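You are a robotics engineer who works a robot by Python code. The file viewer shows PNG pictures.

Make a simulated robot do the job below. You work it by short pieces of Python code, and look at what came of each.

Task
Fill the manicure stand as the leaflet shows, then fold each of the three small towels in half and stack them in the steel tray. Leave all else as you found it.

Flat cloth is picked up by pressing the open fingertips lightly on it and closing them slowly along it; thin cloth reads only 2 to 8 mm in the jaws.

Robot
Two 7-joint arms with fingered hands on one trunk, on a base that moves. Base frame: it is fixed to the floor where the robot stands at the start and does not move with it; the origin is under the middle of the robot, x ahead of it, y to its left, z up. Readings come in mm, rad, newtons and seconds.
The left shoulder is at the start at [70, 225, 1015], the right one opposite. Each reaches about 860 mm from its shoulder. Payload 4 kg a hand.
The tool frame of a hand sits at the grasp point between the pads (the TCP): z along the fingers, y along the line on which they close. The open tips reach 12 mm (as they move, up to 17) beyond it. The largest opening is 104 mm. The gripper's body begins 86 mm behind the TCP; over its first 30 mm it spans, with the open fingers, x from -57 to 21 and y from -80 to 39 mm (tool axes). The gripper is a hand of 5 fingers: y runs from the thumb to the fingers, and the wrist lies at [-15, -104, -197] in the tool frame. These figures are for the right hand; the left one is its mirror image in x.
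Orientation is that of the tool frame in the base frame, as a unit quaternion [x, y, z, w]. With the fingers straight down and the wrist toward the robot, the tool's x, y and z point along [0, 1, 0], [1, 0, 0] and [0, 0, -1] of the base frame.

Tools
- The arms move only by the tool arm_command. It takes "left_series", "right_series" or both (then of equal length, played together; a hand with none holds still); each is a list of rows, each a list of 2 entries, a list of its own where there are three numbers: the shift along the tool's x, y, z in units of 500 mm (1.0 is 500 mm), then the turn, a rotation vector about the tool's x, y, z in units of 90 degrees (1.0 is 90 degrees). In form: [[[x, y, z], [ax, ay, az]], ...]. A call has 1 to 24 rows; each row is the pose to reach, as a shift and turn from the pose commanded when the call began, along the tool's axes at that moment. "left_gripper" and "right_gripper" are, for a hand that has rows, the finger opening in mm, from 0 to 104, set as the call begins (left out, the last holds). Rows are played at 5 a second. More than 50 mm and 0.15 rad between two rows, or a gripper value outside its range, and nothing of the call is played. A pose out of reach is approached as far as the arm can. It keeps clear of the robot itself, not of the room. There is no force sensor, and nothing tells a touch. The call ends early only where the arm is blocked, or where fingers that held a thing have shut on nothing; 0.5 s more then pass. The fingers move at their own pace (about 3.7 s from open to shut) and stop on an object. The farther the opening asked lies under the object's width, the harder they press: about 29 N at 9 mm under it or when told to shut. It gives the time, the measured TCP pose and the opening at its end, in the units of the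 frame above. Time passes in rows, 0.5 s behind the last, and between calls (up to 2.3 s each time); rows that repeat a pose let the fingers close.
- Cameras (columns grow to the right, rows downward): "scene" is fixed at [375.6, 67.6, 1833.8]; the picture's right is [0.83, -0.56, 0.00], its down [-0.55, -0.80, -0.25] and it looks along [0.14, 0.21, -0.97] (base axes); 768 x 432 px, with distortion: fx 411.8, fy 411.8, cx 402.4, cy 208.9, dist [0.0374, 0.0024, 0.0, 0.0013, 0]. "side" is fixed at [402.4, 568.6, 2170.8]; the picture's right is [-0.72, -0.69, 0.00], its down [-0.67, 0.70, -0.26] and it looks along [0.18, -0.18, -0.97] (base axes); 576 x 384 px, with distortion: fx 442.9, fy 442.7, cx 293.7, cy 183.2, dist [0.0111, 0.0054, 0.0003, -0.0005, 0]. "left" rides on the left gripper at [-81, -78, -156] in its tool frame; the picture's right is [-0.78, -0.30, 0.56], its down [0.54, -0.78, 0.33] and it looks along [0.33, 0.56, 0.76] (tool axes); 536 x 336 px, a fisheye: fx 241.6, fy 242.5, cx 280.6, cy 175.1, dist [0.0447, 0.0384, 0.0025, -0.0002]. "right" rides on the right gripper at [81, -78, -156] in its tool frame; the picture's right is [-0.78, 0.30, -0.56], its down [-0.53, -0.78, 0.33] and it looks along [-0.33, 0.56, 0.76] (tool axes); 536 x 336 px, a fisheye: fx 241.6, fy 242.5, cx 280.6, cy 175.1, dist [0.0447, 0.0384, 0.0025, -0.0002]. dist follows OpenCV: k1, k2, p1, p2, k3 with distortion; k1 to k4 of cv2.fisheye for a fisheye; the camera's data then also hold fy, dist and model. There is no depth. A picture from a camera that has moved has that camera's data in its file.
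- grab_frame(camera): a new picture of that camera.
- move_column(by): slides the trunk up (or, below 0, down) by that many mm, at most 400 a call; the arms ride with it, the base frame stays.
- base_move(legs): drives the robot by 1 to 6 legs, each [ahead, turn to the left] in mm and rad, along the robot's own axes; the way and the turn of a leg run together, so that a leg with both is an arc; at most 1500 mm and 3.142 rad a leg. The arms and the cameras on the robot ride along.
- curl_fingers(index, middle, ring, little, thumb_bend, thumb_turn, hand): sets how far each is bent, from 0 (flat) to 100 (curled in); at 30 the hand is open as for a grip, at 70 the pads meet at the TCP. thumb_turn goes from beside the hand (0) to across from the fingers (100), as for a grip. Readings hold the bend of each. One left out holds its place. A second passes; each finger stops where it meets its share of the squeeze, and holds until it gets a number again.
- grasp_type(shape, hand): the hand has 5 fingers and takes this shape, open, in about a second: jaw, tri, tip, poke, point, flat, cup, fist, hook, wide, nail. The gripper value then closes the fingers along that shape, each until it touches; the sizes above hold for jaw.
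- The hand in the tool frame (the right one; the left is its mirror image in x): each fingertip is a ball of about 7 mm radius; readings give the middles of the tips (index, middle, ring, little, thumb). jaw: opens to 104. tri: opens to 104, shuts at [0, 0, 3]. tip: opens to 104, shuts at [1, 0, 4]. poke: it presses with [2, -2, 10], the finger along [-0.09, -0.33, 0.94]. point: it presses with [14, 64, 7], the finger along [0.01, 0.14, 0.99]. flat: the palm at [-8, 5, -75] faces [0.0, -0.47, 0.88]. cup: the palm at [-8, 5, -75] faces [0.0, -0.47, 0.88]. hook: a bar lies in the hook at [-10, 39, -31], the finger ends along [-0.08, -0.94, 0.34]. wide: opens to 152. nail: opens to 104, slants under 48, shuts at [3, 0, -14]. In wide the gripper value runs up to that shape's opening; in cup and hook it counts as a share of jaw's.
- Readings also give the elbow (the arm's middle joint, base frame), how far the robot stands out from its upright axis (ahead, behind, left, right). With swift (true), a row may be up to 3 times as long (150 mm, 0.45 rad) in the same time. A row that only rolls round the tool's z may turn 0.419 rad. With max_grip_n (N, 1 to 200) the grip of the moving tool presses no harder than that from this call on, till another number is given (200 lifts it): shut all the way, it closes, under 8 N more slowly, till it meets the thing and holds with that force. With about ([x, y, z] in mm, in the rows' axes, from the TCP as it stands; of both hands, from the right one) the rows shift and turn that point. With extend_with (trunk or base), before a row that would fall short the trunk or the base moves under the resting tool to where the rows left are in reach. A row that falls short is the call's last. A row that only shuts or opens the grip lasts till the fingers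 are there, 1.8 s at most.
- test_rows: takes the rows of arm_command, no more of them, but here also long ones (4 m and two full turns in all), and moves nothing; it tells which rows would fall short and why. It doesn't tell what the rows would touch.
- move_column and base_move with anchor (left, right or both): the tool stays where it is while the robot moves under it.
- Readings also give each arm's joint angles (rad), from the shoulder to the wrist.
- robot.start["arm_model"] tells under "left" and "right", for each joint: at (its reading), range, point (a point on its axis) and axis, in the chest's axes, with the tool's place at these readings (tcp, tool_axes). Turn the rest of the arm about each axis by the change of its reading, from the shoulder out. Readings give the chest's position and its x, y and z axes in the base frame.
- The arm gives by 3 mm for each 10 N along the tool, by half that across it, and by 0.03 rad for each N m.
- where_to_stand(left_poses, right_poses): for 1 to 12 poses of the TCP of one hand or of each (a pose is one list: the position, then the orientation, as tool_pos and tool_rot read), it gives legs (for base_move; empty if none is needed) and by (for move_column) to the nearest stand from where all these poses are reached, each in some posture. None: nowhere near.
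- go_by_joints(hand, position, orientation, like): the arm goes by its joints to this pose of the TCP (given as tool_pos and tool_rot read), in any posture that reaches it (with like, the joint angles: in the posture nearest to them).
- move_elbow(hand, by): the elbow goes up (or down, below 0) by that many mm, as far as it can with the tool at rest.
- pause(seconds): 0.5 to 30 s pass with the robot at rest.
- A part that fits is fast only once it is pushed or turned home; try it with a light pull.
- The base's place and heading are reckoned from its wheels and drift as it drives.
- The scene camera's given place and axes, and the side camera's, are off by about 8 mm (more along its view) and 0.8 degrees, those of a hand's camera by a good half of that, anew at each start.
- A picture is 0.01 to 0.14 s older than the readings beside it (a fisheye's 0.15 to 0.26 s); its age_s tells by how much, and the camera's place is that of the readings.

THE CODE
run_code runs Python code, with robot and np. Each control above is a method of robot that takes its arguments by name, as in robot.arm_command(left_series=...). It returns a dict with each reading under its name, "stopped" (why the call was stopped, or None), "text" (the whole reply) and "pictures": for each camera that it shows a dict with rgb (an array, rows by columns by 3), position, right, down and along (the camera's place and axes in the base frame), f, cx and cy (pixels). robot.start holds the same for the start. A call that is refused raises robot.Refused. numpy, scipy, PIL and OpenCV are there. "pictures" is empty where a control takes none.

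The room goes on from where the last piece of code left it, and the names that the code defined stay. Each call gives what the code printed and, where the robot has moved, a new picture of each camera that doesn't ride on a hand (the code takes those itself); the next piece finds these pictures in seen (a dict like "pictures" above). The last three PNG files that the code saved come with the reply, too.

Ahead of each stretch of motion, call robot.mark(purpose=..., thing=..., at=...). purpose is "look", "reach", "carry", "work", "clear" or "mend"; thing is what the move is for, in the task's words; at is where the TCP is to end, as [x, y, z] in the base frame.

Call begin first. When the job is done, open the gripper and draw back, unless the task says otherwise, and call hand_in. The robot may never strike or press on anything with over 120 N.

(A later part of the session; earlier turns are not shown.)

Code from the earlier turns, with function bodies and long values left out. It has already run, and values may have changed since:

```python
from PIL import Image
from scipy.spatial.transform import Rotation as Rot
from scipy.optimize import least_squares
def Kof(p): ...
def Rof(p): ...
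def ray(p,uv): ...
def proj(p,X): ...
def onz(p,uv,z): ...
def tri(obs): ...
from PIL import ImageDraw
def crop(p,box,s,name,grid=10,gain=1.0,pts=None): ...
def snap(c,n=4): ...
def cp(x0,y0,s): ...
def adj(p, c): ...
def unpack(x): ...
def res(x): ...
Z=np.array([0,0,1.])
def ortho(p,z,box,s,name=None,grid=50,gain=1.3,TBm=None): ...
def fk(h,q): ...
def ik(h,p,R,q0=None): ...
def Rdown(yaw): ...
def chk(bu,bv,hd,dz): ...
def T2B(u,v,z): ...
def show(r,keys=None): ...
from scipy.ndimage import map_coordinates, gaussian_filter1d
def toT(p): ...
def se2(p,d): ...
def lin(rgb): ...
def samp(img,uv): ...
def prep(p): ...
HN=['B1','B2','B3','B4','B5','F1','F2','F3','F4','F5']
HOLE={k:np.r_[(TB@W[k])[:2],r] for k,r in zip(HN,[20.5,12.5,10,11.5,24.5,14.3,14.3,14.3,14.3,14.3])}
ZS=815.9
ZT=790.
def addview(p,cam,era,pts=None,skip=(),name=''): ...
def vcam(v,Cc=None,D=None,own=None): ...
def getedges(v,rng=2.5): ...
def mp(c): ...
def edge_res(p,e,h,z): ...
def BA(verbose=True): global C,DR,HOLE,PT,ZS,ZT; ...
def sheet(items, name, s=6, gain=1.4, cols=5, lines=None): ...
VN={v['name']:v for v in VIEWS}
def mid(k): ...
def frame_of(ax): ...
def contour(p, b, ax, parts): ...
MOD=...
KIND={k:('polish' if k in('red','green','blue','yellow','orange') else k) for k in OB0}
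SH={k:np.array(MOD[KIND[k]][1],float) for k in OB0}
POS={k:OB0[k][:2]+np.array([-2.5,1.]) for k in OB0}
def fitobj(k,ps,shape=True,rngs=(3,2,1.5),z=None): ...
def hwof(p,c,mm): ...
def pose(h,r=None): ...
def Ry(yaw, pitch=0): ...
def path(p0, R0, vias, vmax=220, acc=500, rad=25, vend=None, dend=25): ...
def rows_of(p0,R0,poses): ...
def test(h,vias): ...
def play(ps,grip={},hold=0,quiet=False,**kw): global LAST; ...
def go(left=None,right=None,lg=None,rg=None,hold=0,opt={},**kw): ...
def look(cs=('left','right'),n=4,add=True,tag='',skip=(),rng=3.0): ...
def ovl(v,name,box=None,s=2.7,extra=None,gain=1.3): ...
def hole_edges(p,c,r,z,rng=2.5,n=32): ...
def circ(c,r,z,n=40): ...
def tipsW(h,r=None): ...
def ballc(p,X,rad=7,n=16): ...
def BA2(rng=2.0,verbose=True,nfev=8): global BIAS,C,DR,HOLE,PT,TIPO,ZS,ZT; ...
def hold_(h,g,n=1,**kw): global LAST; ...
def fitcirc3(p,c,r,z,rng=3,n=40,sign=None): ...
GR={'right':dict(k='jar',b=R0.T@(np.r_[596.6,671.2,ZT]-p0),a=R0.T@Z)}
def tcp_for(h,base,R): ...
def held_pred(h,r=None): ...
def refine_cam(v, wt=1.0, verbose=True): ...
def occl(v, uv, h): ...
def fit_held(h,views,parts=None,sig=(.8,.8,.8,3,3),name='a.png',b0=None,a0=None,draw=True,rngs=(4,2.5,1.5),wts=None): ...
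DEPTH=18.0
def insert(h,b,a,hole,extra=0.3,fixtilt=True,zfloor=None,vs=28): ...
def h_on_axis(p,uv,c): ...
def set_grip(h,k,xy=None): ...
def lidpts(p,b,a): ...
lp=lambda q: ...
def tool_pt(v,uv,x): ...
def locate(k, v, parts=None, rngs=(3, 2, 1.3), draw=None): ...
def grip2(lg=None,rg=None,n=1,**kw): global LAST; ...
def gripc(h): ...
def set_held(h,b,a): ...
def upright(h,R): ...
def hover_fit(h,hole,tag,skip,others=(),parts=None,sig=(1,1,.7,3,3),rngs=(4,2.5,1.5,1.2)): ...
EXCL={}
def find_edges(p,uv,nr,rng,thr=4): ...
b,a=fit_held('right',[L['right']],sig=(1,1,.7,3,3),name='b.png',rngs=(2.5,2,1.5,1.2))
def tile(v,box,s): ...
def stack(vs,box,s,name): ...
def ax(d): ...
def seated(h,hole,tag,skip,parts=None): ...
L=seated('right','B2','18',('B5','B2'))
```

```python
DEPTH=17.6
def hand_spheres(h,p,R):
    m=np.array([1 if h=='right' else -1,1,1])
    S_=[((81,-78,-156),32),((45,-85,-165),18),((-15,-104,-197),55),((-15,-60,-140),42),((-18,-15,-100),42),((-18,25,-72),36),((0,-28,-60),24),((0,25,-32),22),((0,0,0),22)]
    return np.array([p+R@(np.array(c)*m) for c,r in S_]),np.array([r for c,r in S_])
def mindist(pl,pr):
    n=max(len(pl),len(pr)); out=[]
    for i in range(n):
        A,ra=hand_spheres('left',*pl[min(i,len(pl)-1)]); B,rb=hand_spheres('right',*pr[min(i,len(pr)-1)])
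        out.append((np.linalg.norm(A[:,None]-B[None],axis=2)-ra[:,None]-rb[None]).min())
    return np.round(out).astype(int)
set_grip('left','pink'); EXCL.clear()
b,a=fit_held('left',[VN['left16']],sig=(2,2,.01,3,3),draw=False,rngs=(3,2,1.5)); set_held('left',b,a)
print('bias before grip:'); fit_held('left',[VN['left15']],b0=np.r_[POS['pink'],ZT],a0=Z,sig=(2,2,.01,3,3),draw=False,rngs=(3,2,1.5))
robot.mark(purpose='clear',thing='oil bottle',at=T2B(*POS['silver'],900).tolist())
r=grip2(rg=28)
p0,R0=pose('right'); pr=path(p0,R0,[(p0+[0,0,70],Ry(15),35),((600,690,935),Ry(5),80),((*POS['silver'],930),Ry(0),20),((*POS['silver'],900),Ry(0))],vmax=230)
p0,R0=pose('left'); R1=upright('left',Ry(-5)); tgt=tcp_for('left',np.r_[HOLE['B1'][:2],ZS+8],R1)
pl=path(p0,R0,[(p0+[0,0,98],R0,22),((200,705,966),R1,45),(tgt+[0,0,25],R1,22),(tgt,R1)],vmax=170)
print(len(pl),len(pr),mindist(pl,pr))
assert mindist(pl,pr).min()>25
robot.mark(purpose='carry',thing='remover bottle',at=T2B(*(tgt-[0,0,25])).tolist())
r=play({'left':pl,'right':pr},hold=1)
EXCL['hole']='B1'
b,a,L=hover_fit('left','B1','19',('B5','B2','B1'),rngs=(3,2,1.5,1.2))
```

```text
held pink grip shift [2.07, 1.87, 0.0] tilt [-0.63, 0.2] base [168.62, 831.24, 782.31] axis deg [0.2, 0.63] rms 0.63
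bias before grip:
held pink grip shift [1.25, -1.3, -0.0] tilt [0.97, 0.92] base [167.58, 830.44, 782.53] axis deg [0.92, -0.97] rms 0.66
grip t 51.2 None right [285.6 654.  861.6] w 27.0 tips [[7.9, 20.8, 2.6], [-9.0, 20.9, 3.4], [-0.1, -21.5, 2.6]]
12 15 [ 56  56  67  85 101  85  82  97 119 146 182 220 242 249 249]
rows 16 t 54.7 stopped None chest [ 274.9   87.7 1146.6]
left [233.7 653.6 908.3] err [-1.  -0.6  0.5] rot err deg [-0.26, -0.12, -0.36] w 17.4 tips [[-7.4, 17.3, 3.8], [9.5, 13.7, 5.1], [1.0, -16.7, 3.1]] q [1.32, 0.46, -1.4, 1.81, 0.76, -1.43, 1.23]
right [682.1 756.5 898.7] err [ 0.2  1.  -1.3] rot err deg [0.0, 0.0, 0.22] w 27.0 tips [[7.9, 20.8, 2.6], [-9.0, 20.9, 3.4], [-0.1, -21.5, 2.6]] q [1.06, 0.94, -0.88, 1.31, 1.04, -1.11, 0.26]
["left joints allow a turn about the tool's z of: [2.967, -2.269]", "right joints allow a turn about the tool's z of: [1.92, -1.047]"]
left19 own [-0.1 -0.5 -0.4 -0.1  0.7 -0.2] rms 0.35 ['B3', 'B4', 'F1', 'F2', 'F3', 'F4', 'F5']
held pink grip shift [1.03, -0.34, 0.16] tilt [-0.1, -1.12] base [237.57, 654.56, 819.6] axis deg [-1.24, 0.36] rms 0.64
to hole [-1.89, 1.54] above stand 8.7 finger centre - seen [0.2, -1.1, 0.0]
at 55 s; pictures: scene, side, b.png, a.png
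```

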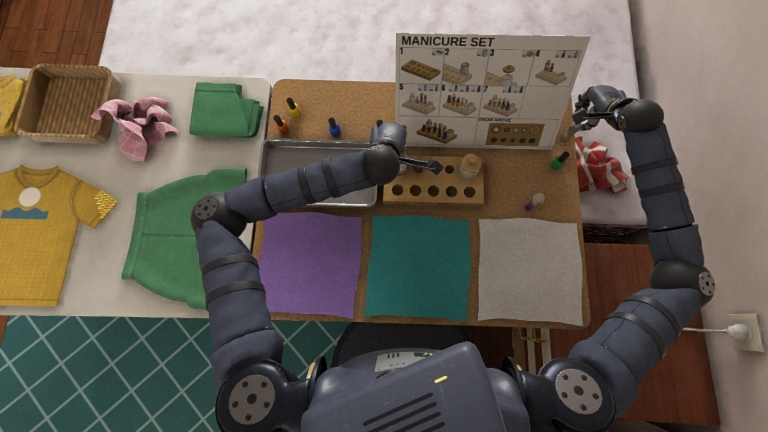

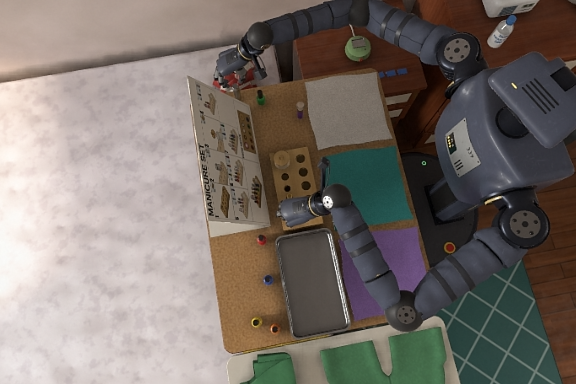

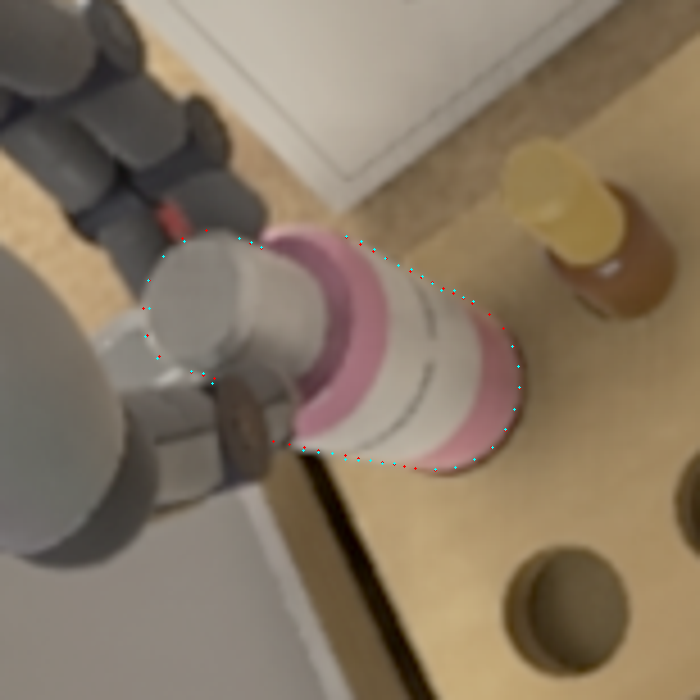

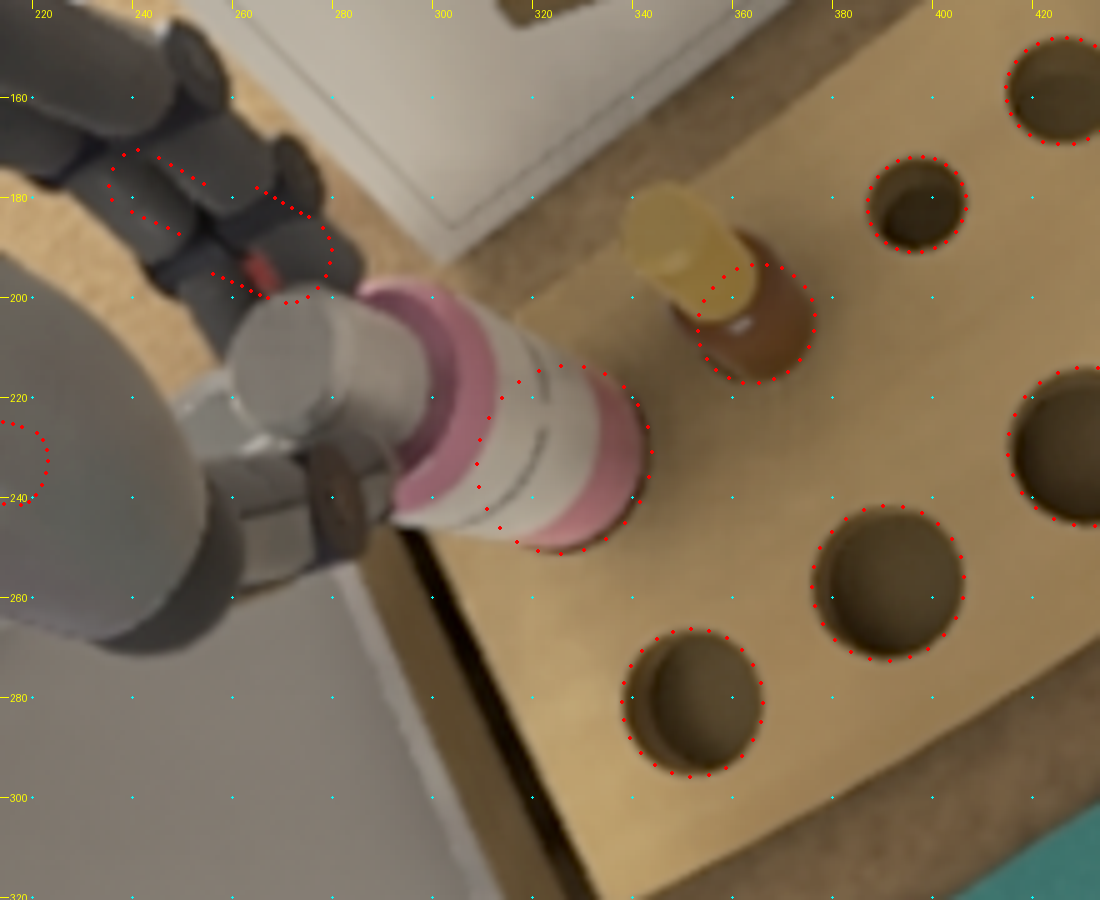

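```python
EXCL.clear()
def fit_shape(views,poses,fn,q0,rngs=(4,2.5,1.5),name=None):
    q=np.array(q0,float)
    for rng in rngs:
        E=[]
        for v,(b,a) in zip(views,poses):
            p=vcam(v); uv,nr=contour(p,b,a,fn(q)); e,ok,st=find_edges(p,uv,nr,rng)
            if 'r' in v and v['cam'] in('left','right'): ok&=occl(v,uv,v['cam'])
            E.append((p,b,a,e,ok,nr))
        s=least_squares(lambda y:np.concatenate([np.sum((e-contour(p,b,a,fn(y))[0])*nr,1)[ok] for p,b,a,e,ok,nr in E]+[(y-q0)*.05]),q,loss='cauchy',f_scale=.4); q=s.x
    print('shape',q.round(2).tolist(),np.median(np.abs(s.fun)).round(2))
    if name: sheet([(p,b+a*45,hwof(p,b+a*45,55),[('red',contour(p,b,a,fn(q))[0]),('cyan',e[ok])]) for p,b,a,e,ok,nr in E],name,s=500,cols=3)
    return q
fn=lambda q:[('near',q[4],q[0]-.3,11),('side',20,q[0],62,q[0],10),('near',q[5],q[0],13,1.2),('near',q[6],q[0],11,1.1),('side',80,q[1],q[2]-2,q[1],3),('far',q[2]-.5,q[1],7),('near',q[3],q[1],7,.9)]
bp=np.r_[POS['pink'],ZT]
q=fit_shape([VN['left8'],VN['left15']],[(bp,Z),(bp,Z)],fn,[20,11.5,95.7,73,1,20,58],name='c.png')
b16,a16=fit_held('left',[VN['left16']],fn(q),b0=bp,a0=Z,sig=(2,2,.01,3,3),draw=False,rngs=(3,2,1.5))
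b,a=fit_held('left',[L['left']],fn(q)[1:],sig=(1.5,1.5,.5,3,3),name='b.png',rngs=(3,2,1.5,1.2)); print(HOLE['B1'][:2]-b[:2])
stack([VN['left15'],VN['left16'],VN['left19']],(250,190,350,255),7,'a.png')
```

```text
shape [20.46, 11.4, 94.82, 72.52, 2.6, 24.82, 66.13] 0.32
held pink grip shift [1.41, 2.36, 0.0] tilt [-1.41, 0.14] base [168.9, 830.57, 782.53] axis deg [0.14, 1.41] rms 0.61
held pink grip shift [0.64, -0.08, 0.08] tilt [-0.28, -1.39] base [237.58, 654.55, 819.53] axis deg [-1.5, 0.55] rms 0.63
[-1.9  1.6]
at 55 s; pictures: c.png, b.png, a.png
```

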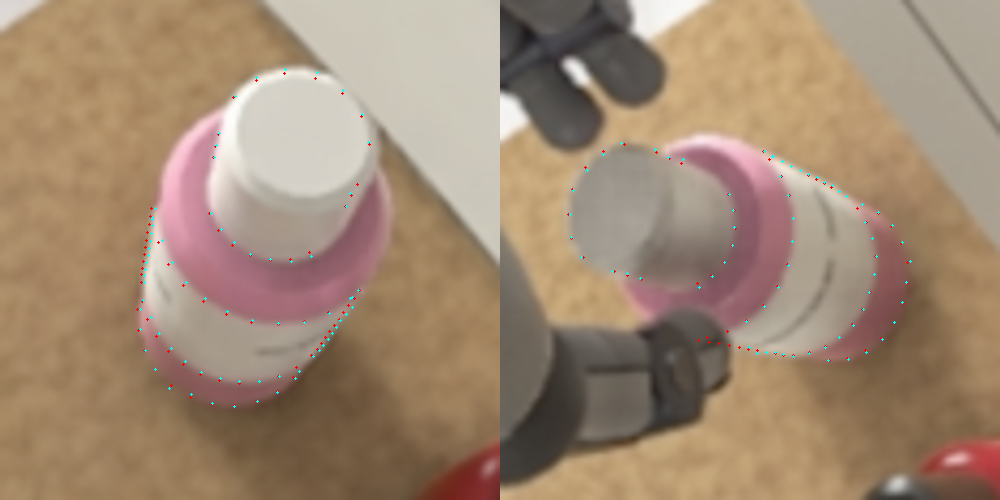

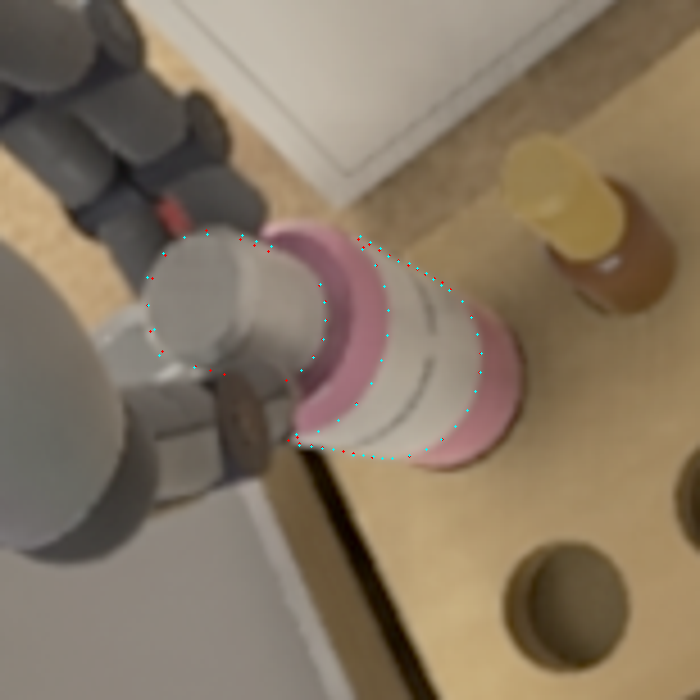

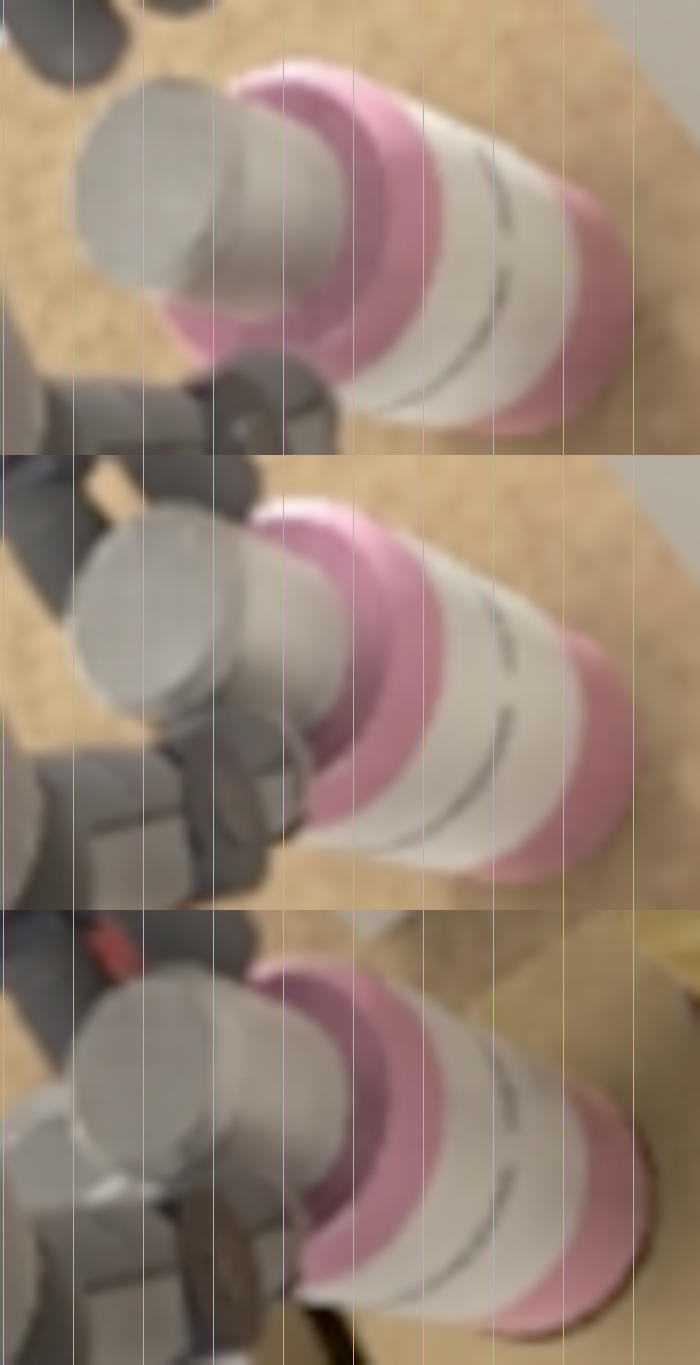

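```python
def insert(h,b,a,hole,extra=0.5,fixtilt=True,zfloor=None,vs=30,other={},grip={}):
    p0,R0=pose(h); Rc=Rot.from_rotvec(np.cross(a,Z)).as_matrix() if fixtilt else np.eye(3)
    off=Rc@(p0-b); R1=Rc@R0; zf=(ZS-DEPTH if zfloor is None else zfloor)-extra
    c=np.array(hole[:2],float); zs=[b[2]-1.5,b[2]-4.5]; z=zs[-1]
    n=int(np.ceil((z-zf)/(vs*.2)))
    zs+=list(np.interp(np.arange(1,n+1),[0,n-1,n],[z,zf+min(2.5,(z-zf)/n),zf]))
    poses=[(np.r_[c,zz]+off,R1) for zz in zs]
    set_held(h,b,a)
    return play({h:poses,**other},grip)
Lr=look(['right'],tag='19',skip=HN,add=False,n=8)
xs,t1=locate('silver',Lr['right']); sheet([t1,t1[:3]],'c.png',s=650,gain=1.3)
r=insert('left',b,a,HOLE['B1'])
L=seated('left','B1','20',('B5','B2','B1'),fn(q)[1:])
```

```text
silver seen at [681.51, 753.79] shift [-0.37, -1.74] n 34 / 40 med 0.61
rows 6 t 56.3 stopped None chest [ 275.    87.6 1146.7]
left [234.6 654.5 883.2] err [0.4 0.2 1.6] rot err deg [-0.02, 0.06, 0.01] w 15.8 tips [[-8.2, 16.4, 2.6], [8.9, 13.4, 3.7], [-1.1, -16.7, 2.8]] q [1.28, 0.45, -1.43, 1.79, 0.7, -1.42, 1.23]
["left joints allow a turn about the tool's z of: [2.967, -2.269]"]
left20 own [-1.   0.1 -0.  -0.4  0.4 -0.2] rms 0.36 ['B3', 'B4', 'F1', 'F2', 'F3', 'F4', 'F5']
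held pink grip shift [0.05, -0.46, 0.49] tilt [0.91, -0.14] base [236.28, 657.13, 794.87] axis deg [-0.08, -0.89] rms 0.64
base over floor 1.6
at 56 s; pictures: scene, side, c.png, b.png
```

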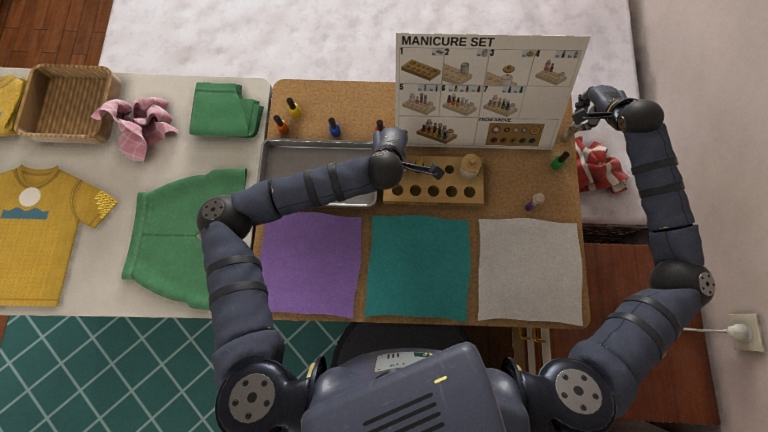

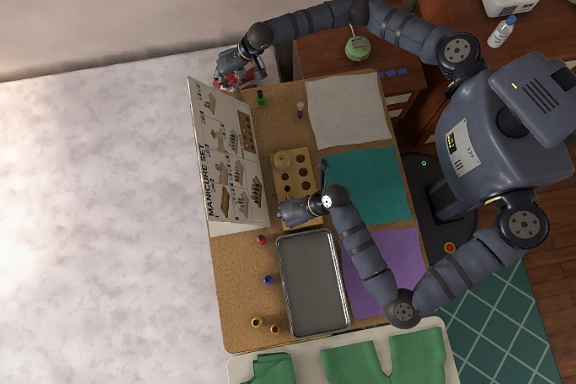

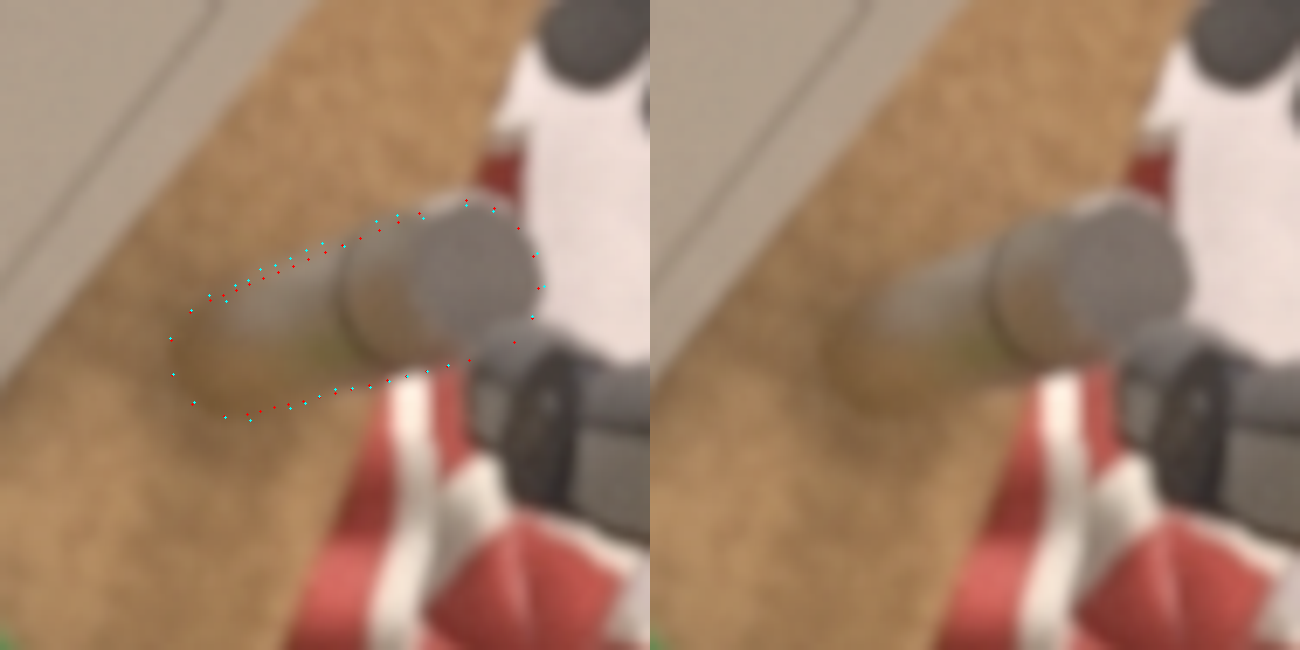

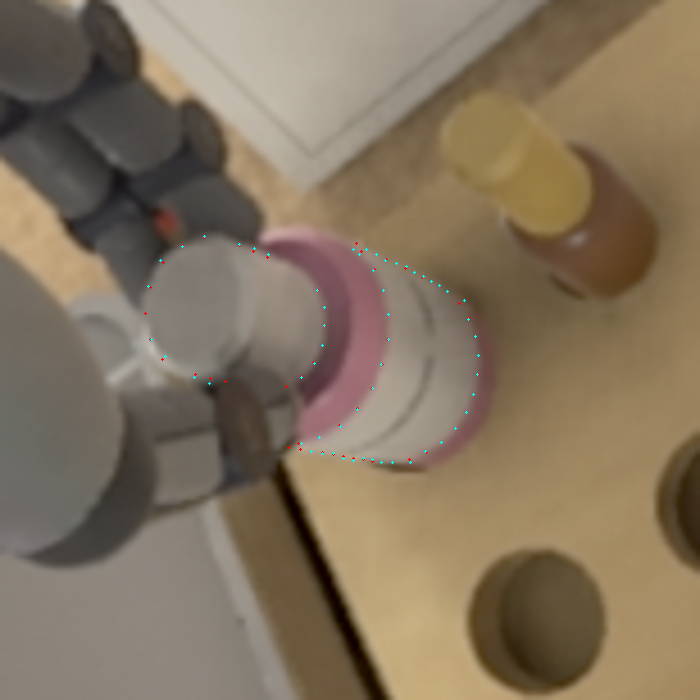

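```python
POS['silver']=np.array([681.6,754.6])
robot.mark(purpose='clear',thing='remover bottle',at=T2B(*POS['yellow'],885).tolist())
r=grip2(lg=36)
p0,R0=pose('left'); pl=path(p0,R0,[(p0+[0,0,50],Ry(-5),30),((-30,808,925),Ry(0),40),((*POS['yellow'],885),Ry(0))],vmax=220)
pr=path(*pose('right'),[((POS['silver'][0],POS['silver'][1]-1.2,ZT+73.5),Ry(0))],vmax=45,acc=200)
pr=[pose('right')]*2+pr
robot.mark(purpose='reach',thing='silver tube',at=T2B(*POS['silver'],ZT+73.5).tolist())
r=play({'left':pl,'right':pr},{'right':38})
L=look(['left','right'],tag='21',skip=HN,add=False,n=8)
xs,t1=locate('silver',L['right']); xy,t2=locate('yellow',L['left']); sheet([t1,t2],'a.png',s=650,gain=1.3)
```

```text
grip t 57.8 None left [234.7 654.4 882.1] w 36.6 tips [[-7.8, 26.2, 3.8], [8.7, 26.4, 4.2], [0.1, -25.6, 3.0]]
rows 12 t 60.6 stopped None chest [ 274.9   87.7 1144.8]
left [-51.  818.8 885.1] err [-1.7 -1.5  0.1] rot err deg [0.14, -0.07, 0.22] w 36.0 tips [[-7.8, 26.2, 3.8], [8.8, 25.2, 3.8], [0.1, -25.6, 3.0]] q [1.31, 0.68, -1.28, 1.05, 1.1, -0.97, 0.4]
right [681.5 753.9 855.9] err [-0.1  0.5 -0.1] rot err deg [-0.03, 0.11, -0.39] w 35.6 tips [[8.1, 26.3, 3.4], [-9.5, 26.0, 3.0], [-0.3, -26.4, 3.7]] q [0.98, 0.93, -0.89, 1.3, 1.01, -1.03, 0.29]
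["left joints allow a turn about the tool's z of: [0.873, -1.396]", "right joints allow a turn about the tool's z of: [1.92, -1.047]"]
silver seen at [681.83, 755.38] shift [0.23, 0.78] n 30 / 40 med 0.68
yellow seen at [-49.06, 820.17] shift [0.24, -0.05] n 38 / 38 med 0.3
at 61 s; pictures: scene, side, a.png
```

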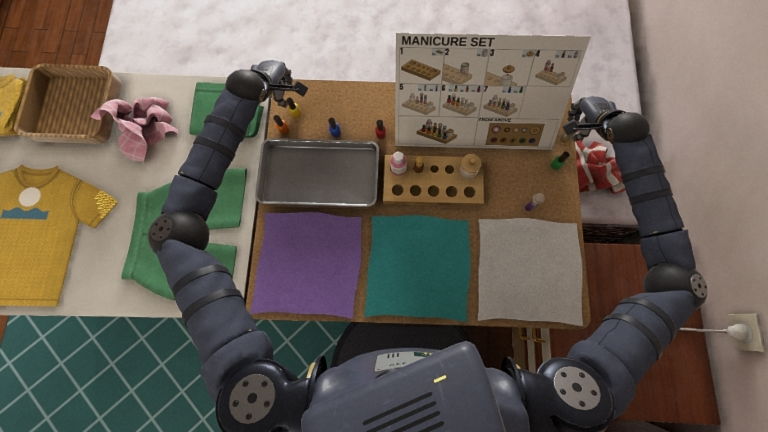

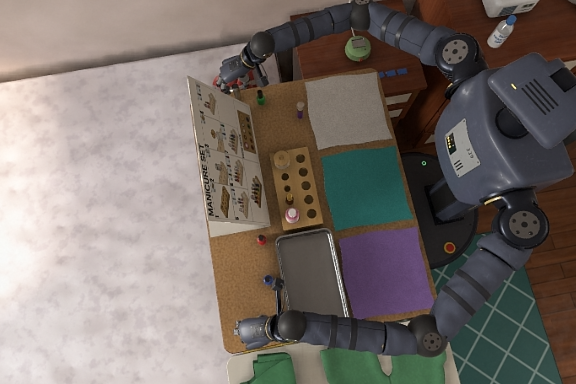

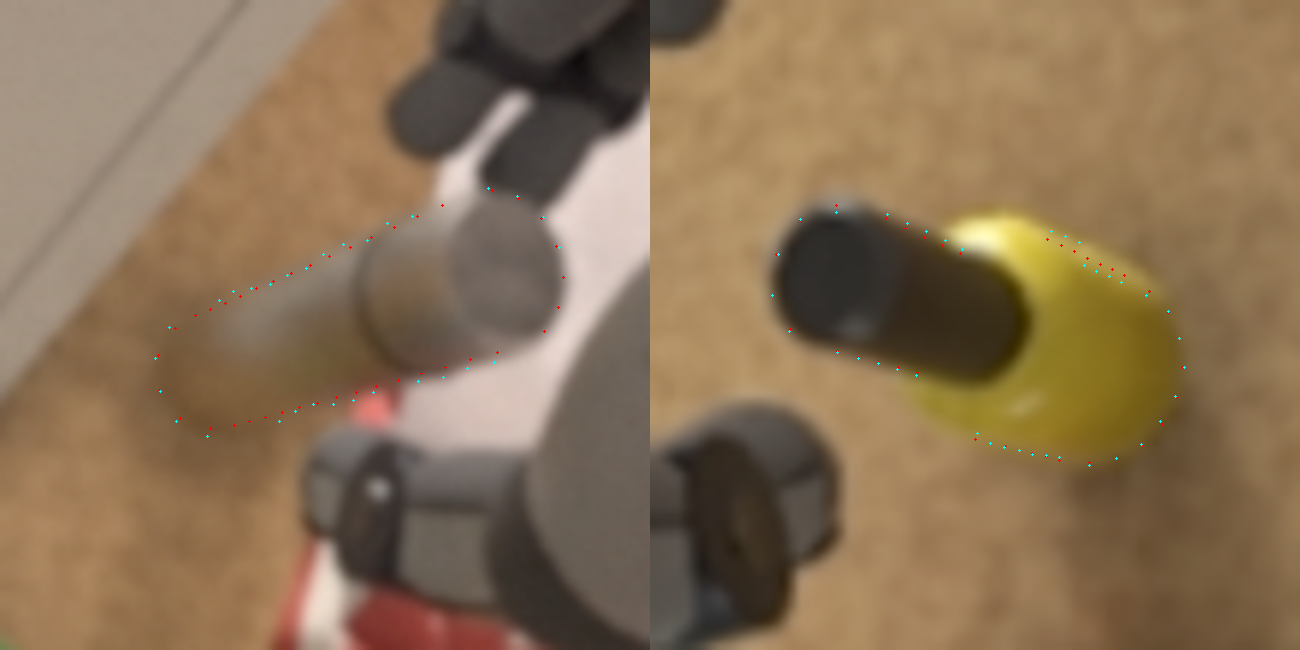

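```python
POS['silver']=xs
r=grip2(rg=0,max_grip_n=7)
L=look(['right'],tag='22',skip=HN,add=False,n=8)
set_grip('right','silver')
fs=lambda q:[('near',1.,q[0]-.3,7),('side',3,q[0],58,q[0],10),('side',64,q[1],q[3]-2,q[1],5),('far',q[3]-.3,q[1],9,1.4)]
SQ=fit_shape([VN['right21'],VN['right19']],[(np.r_[xs,ZT],Z),(np.r_[xs-[.2,.8],ZT],Z)],fs,[10,10.2,60,89.5],rngs=(2,1.5))
b,a=fit_held('right',[L['right']],fs(SQ),sig=(2,2,.01,3,3),name='b.png',rngs=(3,2,1.5)); print(gripc('right'),b+a*70)
stack([VN['right21'],VN['right22']],(220,190,320,255),9,'a.png')
```

```text
grip t 62.5 None right [681.3 753.8 855.9] w 17.1 tips [[9.3, 11.8, 4.3], [-8.6, 15.1, 4.2], [0.2, -16.6, 2.9]]
shape [10.71, 10.86, 60.0, 88.74] 0.26
held silver grip shift [0.88, -1.43, 0.0] tilt [-3.18, 0.66] base [681.91, 750.07, 782.62] axis deg [0.66, 3.18] rms 0.71
(array([683.5, 753.6, 852.4]), np.float64(16.58459321425566)) [682.7 754.  852.5]
at 63 s; pictures: scene, side, b.png, a.png
```

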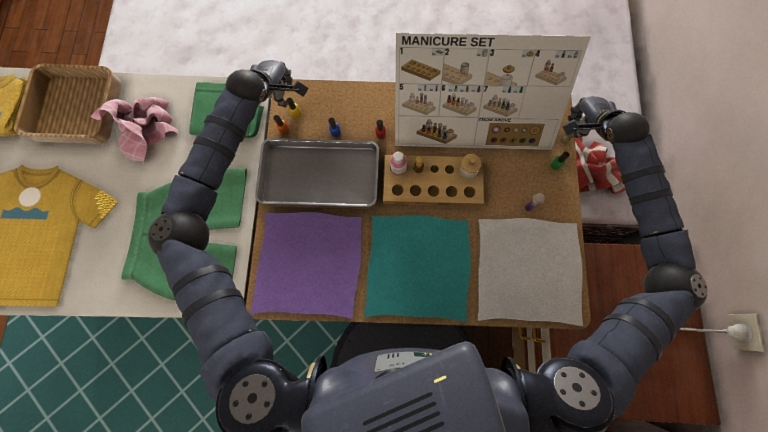

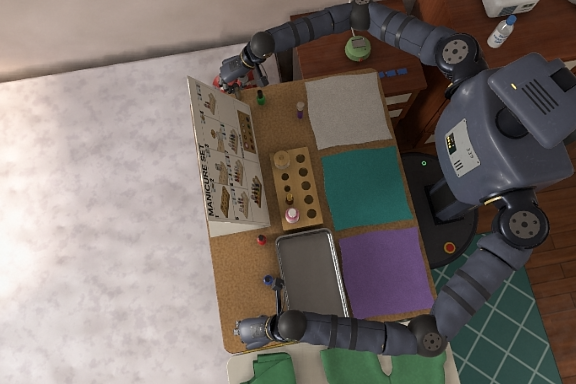

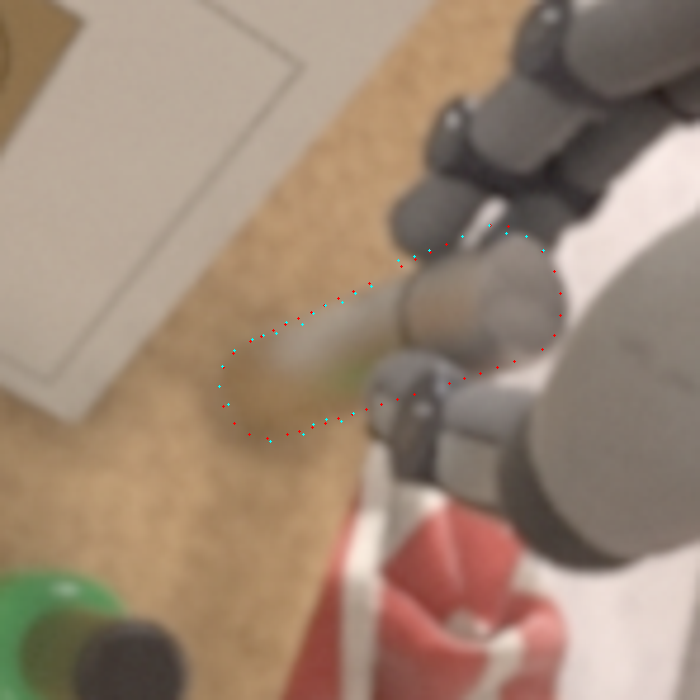

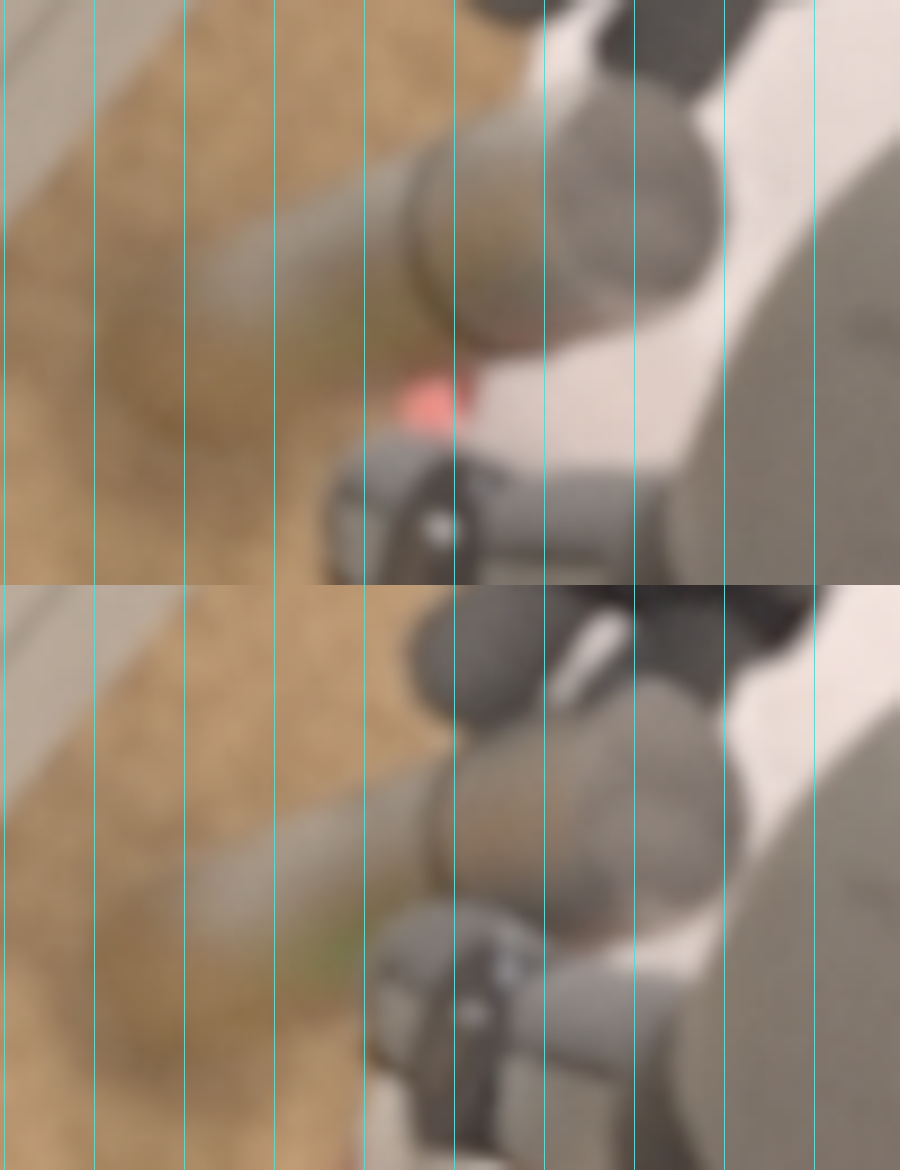

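```python
set_held('right',b,a)
p0,R0=pose('right'); R1=upright('right',Ry(8)); tgt=tcp_for('right',np.r_[HOLE['B4'][:2],ZS+10],R1)
robot.mark(purpose='carry',thing='silver tube',at=T2B(*(tgt-[0,0,28])).tolist())
r=go(right=[(p0+[0,-3,104],R0,22),((600,690,966),R1,60),(np.r_[tgt[:2],964],R1,24),(tgt,R1)],hold=1,opt=dict(vmax=225))
EXCL['hole']='B4'
b,a,L=hover_fit('right','B4','23',('B5','B2','B1','B4'),parts=fs(SQ),sig=(1,1,1,3,3),rngs=(3,2,1.5,1.2))
stack([VN['right21'],VN['right22'],VN['right23']],(220,190,320,255),7,'c.png')
```

```text
rows 17 t 66.1 stopped None chest [ 274.5   87.7 1145.5]
right [366.2 652.1 894.2] err [-1.1 -2.  -0.1] rot err deg [-0.1, 0.07, 0.54] w 14.9 tips [[7.6, 10.7, 3.3], [-9.0, 15.3, 3.2], [-0.4, -15.3, 2.7]] q [1.04, 0.6, -1.11, 1.93, 0.61, -1.47, 0.98]
["right joints allow a turn about the tool's z of: [2.094, -3.665]"]
right23 own [ 1.2 -2.  -2.6  0.4  0.2  0. ] rms 0.31 ['B3', 'F1', 'F2', 'F3', 'F4', 'F5']
held silver grip shift [0.8, -0.4, 0.21] tilt [4.03, 1.34] base [366.64, 657.03, 821.23] axis deg [1.41, -3.92] rms 0.65
to hole [2.02, -2.41] above stand 10.3 finger centre - seen [2.1, 0.7, 0.0]
at 66 s; pictures: scene, side, b.png, a.png, c.png
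```

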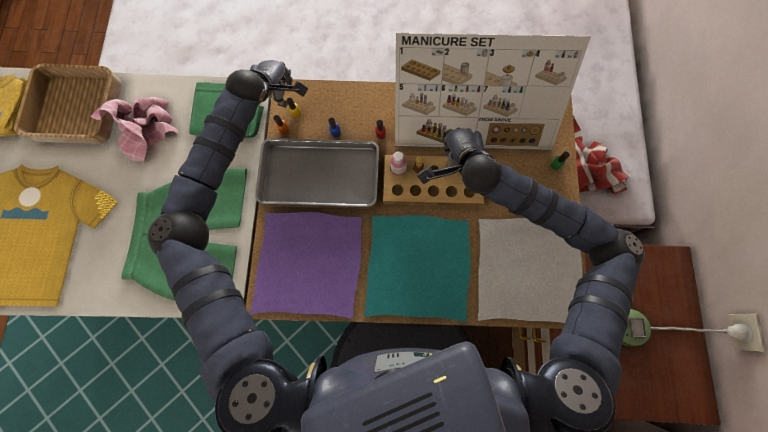

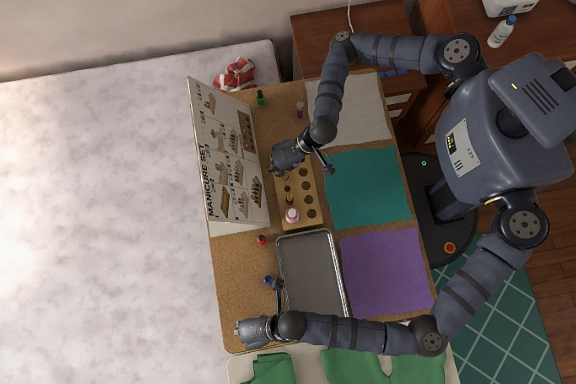

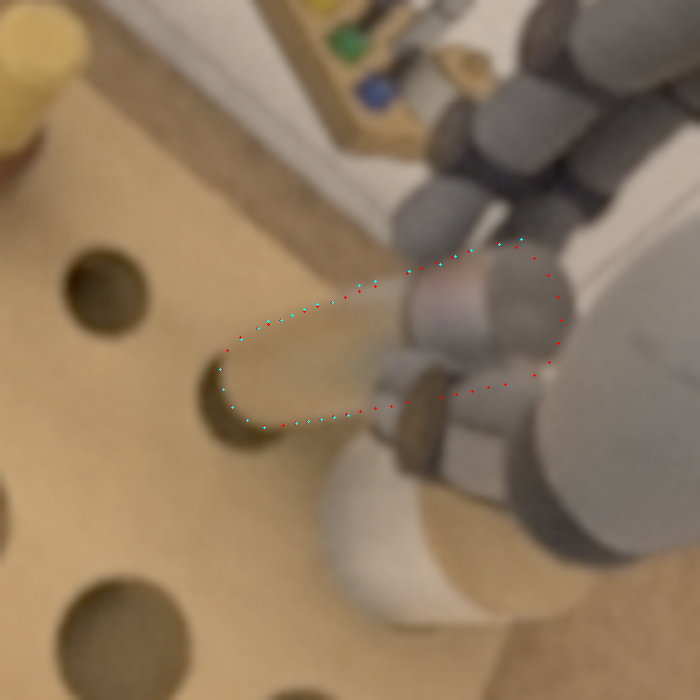

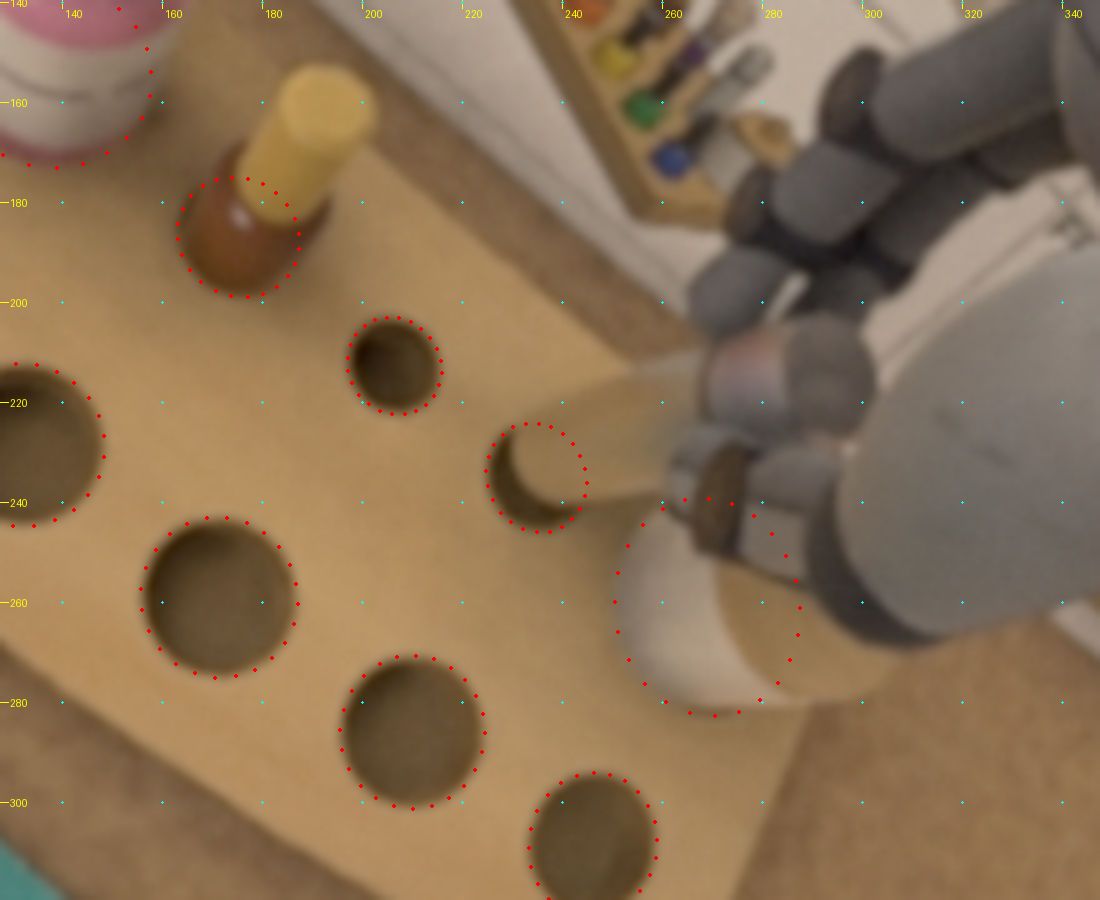

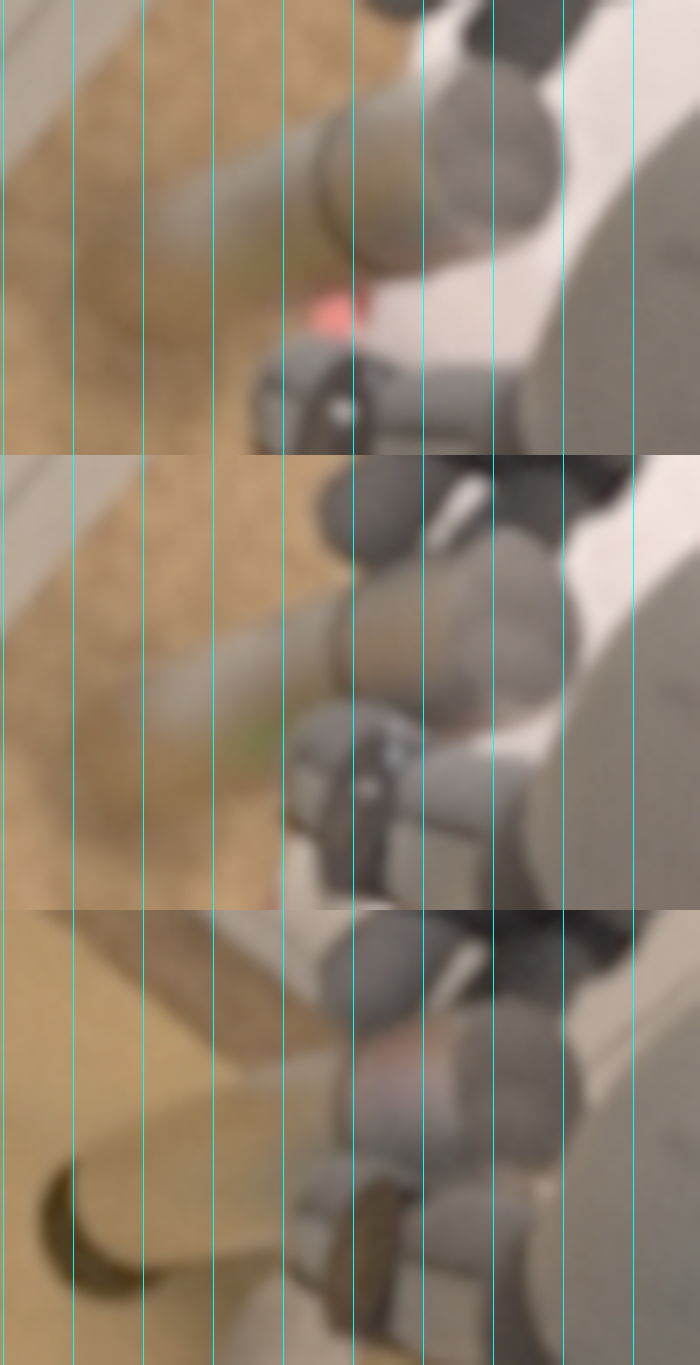

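```python
def hand_delta(v):
    A=vcam(v); B=vcam(v,own=np.zeros(6)); Rd=Rof(A).T@Rof(B)
    return Rd,A['position']-Rd@B['position']
for n_ in ('right7','right8','right17','right18','left19','left20','right23'):
    v=VN[n_]; Rd,td=hand_delta(v); pp=pose(v['cam'],v['r'])[0]; print(n_,'hand shift by holes',(Rd@pp+td-pp).round(1))
def held_now(h,v,parts,sig=(1,1,.7,3,3),rngs=(3,2,1.5,1.2),name='b.png'):
    Rd,td=hand_delta(v); b0,a0=held_pred(h,v['r']); pp=pose(h,v['r'])[0]; sh=Rd@pp+td-pp
    b,a=fit_held(h,[v],parts,sig=sig,b0=Rd@b0+td,a0=Rd@a0,rngs=rngs,name=name)
    b=b-[0,0,sh[2]]; print('hand shift',sh.round(1),'base now',b.round(2).tolist())
    return b,a
EXCL.clear()
fs=lambda q:[('near',1.,q[0]-.3,9,1.35),('side',3,q[0],58,q[0],10),('near',q[2],q[1]+.4,7,1.0),('all',q[3],q[1],16)]
SQ=fit_shape([VN['right21'],VN['right19']],[(np.r_[POS['silver'],ZT],Z),(np.r_[POS['silver']-[.2,.8],ZT],Z)],fs,[10.5,10.6,62,88.7],rngs=(2,1.5),name='c.png')
EXCL['hole']='B4'
b,a=held_now('right',VN['right23'],fs(SQ),sig=(1.5,1.5,1,4,4)); print(HOLE['B4'][:2]-b[:2],gripc('right')[0]-(b+a*70))
```

```text
right7 hand shift by holes [-0.1 -0.4  0. ]
right8 hand shift by holes [-0.5 -0.6 -0.9]
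right17 hand shift by holes [-1.   0.2 -1.1]
right18 hand shift by holes [-1.2  0.1 -1. ]
left19 hand shift by holes [ 0.4 -0.   0.2]
left20 hand shift by holes [-0.5  0.   0.3]
right23 hand shift by holes [-0.9  0.3  2.7]
shape [10.71, 10.39, 57.15, 89.18] 0.39
held silver grip shift [-0.01, -0.75, -0.08] tilt [3.31, 0.11] base [366.44, 656.03, 823.59] axis deg [0.18, -3.25] rms 0.59
hand shift [-0.9  0.3  2.7] base now [366.44, 656.03, 820.86]
[ 2.2 -1.4] [ 3.8  1.  -0. ]
at 66 s; pictures: c.png, b.png
```

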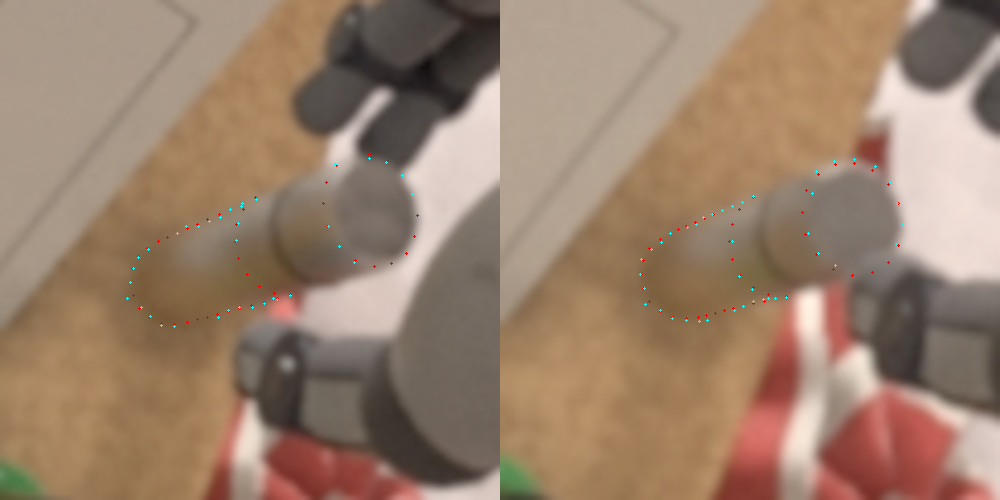

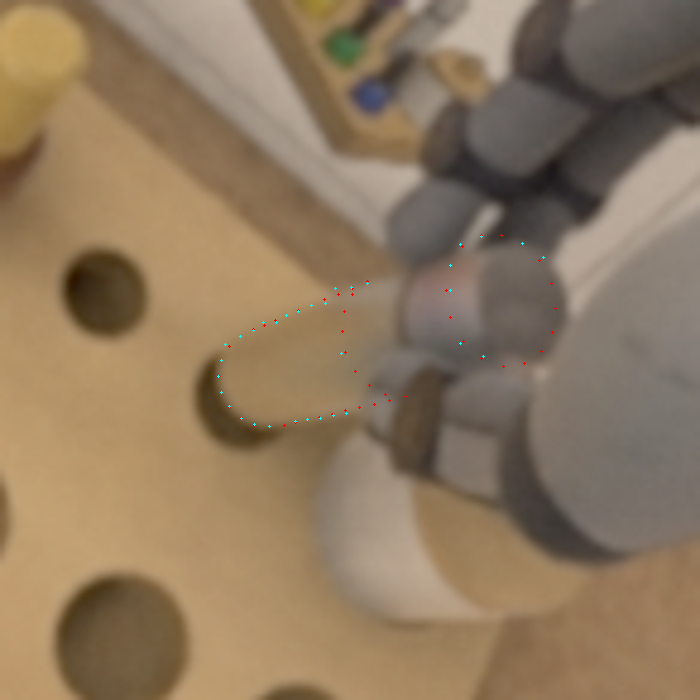

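```python
EXCL.clear()
fs=lambda q:[('near',1.,q[0]-.3,9,1.35),('side',3,q[0],66,q[0],10),('near',q[2],q[4],9,1.1),('all',q[3],q[1],16)]
bs=np.r_[POS['silver'],ZT]
SQ=fit_shape([VN['right21'],VN['right19']],[(bs,Z),(bs-[.2,.8,0],Z)],fs,[10.5,9.3,72,90,10],rngs=(2,1.5,1.2),name='c.png')
EXCL['hole']='B4'
set_held('right',*[np.array(x) for x in ([366.4,656,820.8],ax([2.2,-3.3]))])
b,a=held_now('right',VN['right23'],fs(SQ),sig=(1.5,1.5,1,4,4),rngs=(3,2.5,2,1.5,1.2)); print(HOLE['B4'][:2]-b[:2],gripc('right')[0]-(b+a*70))
```

```text
shape [10.69, 9.22, 76.61, 90.97, 11.96] 0.34
held silver grip shift [0.21, 0.41, 0.61] tilt [-0.84, -0.08] base [365.8, 655.79, 824.09] axis deg [2.13, -2.51] rms 0.6
hand shift [-0.9  0.3  2.7] base now [365.8, 655.79, 821.36]
[ 2.9 -1.2] [ 2.   0.3 -0.5]
at 66 s; pictures: c.png, b.png
```

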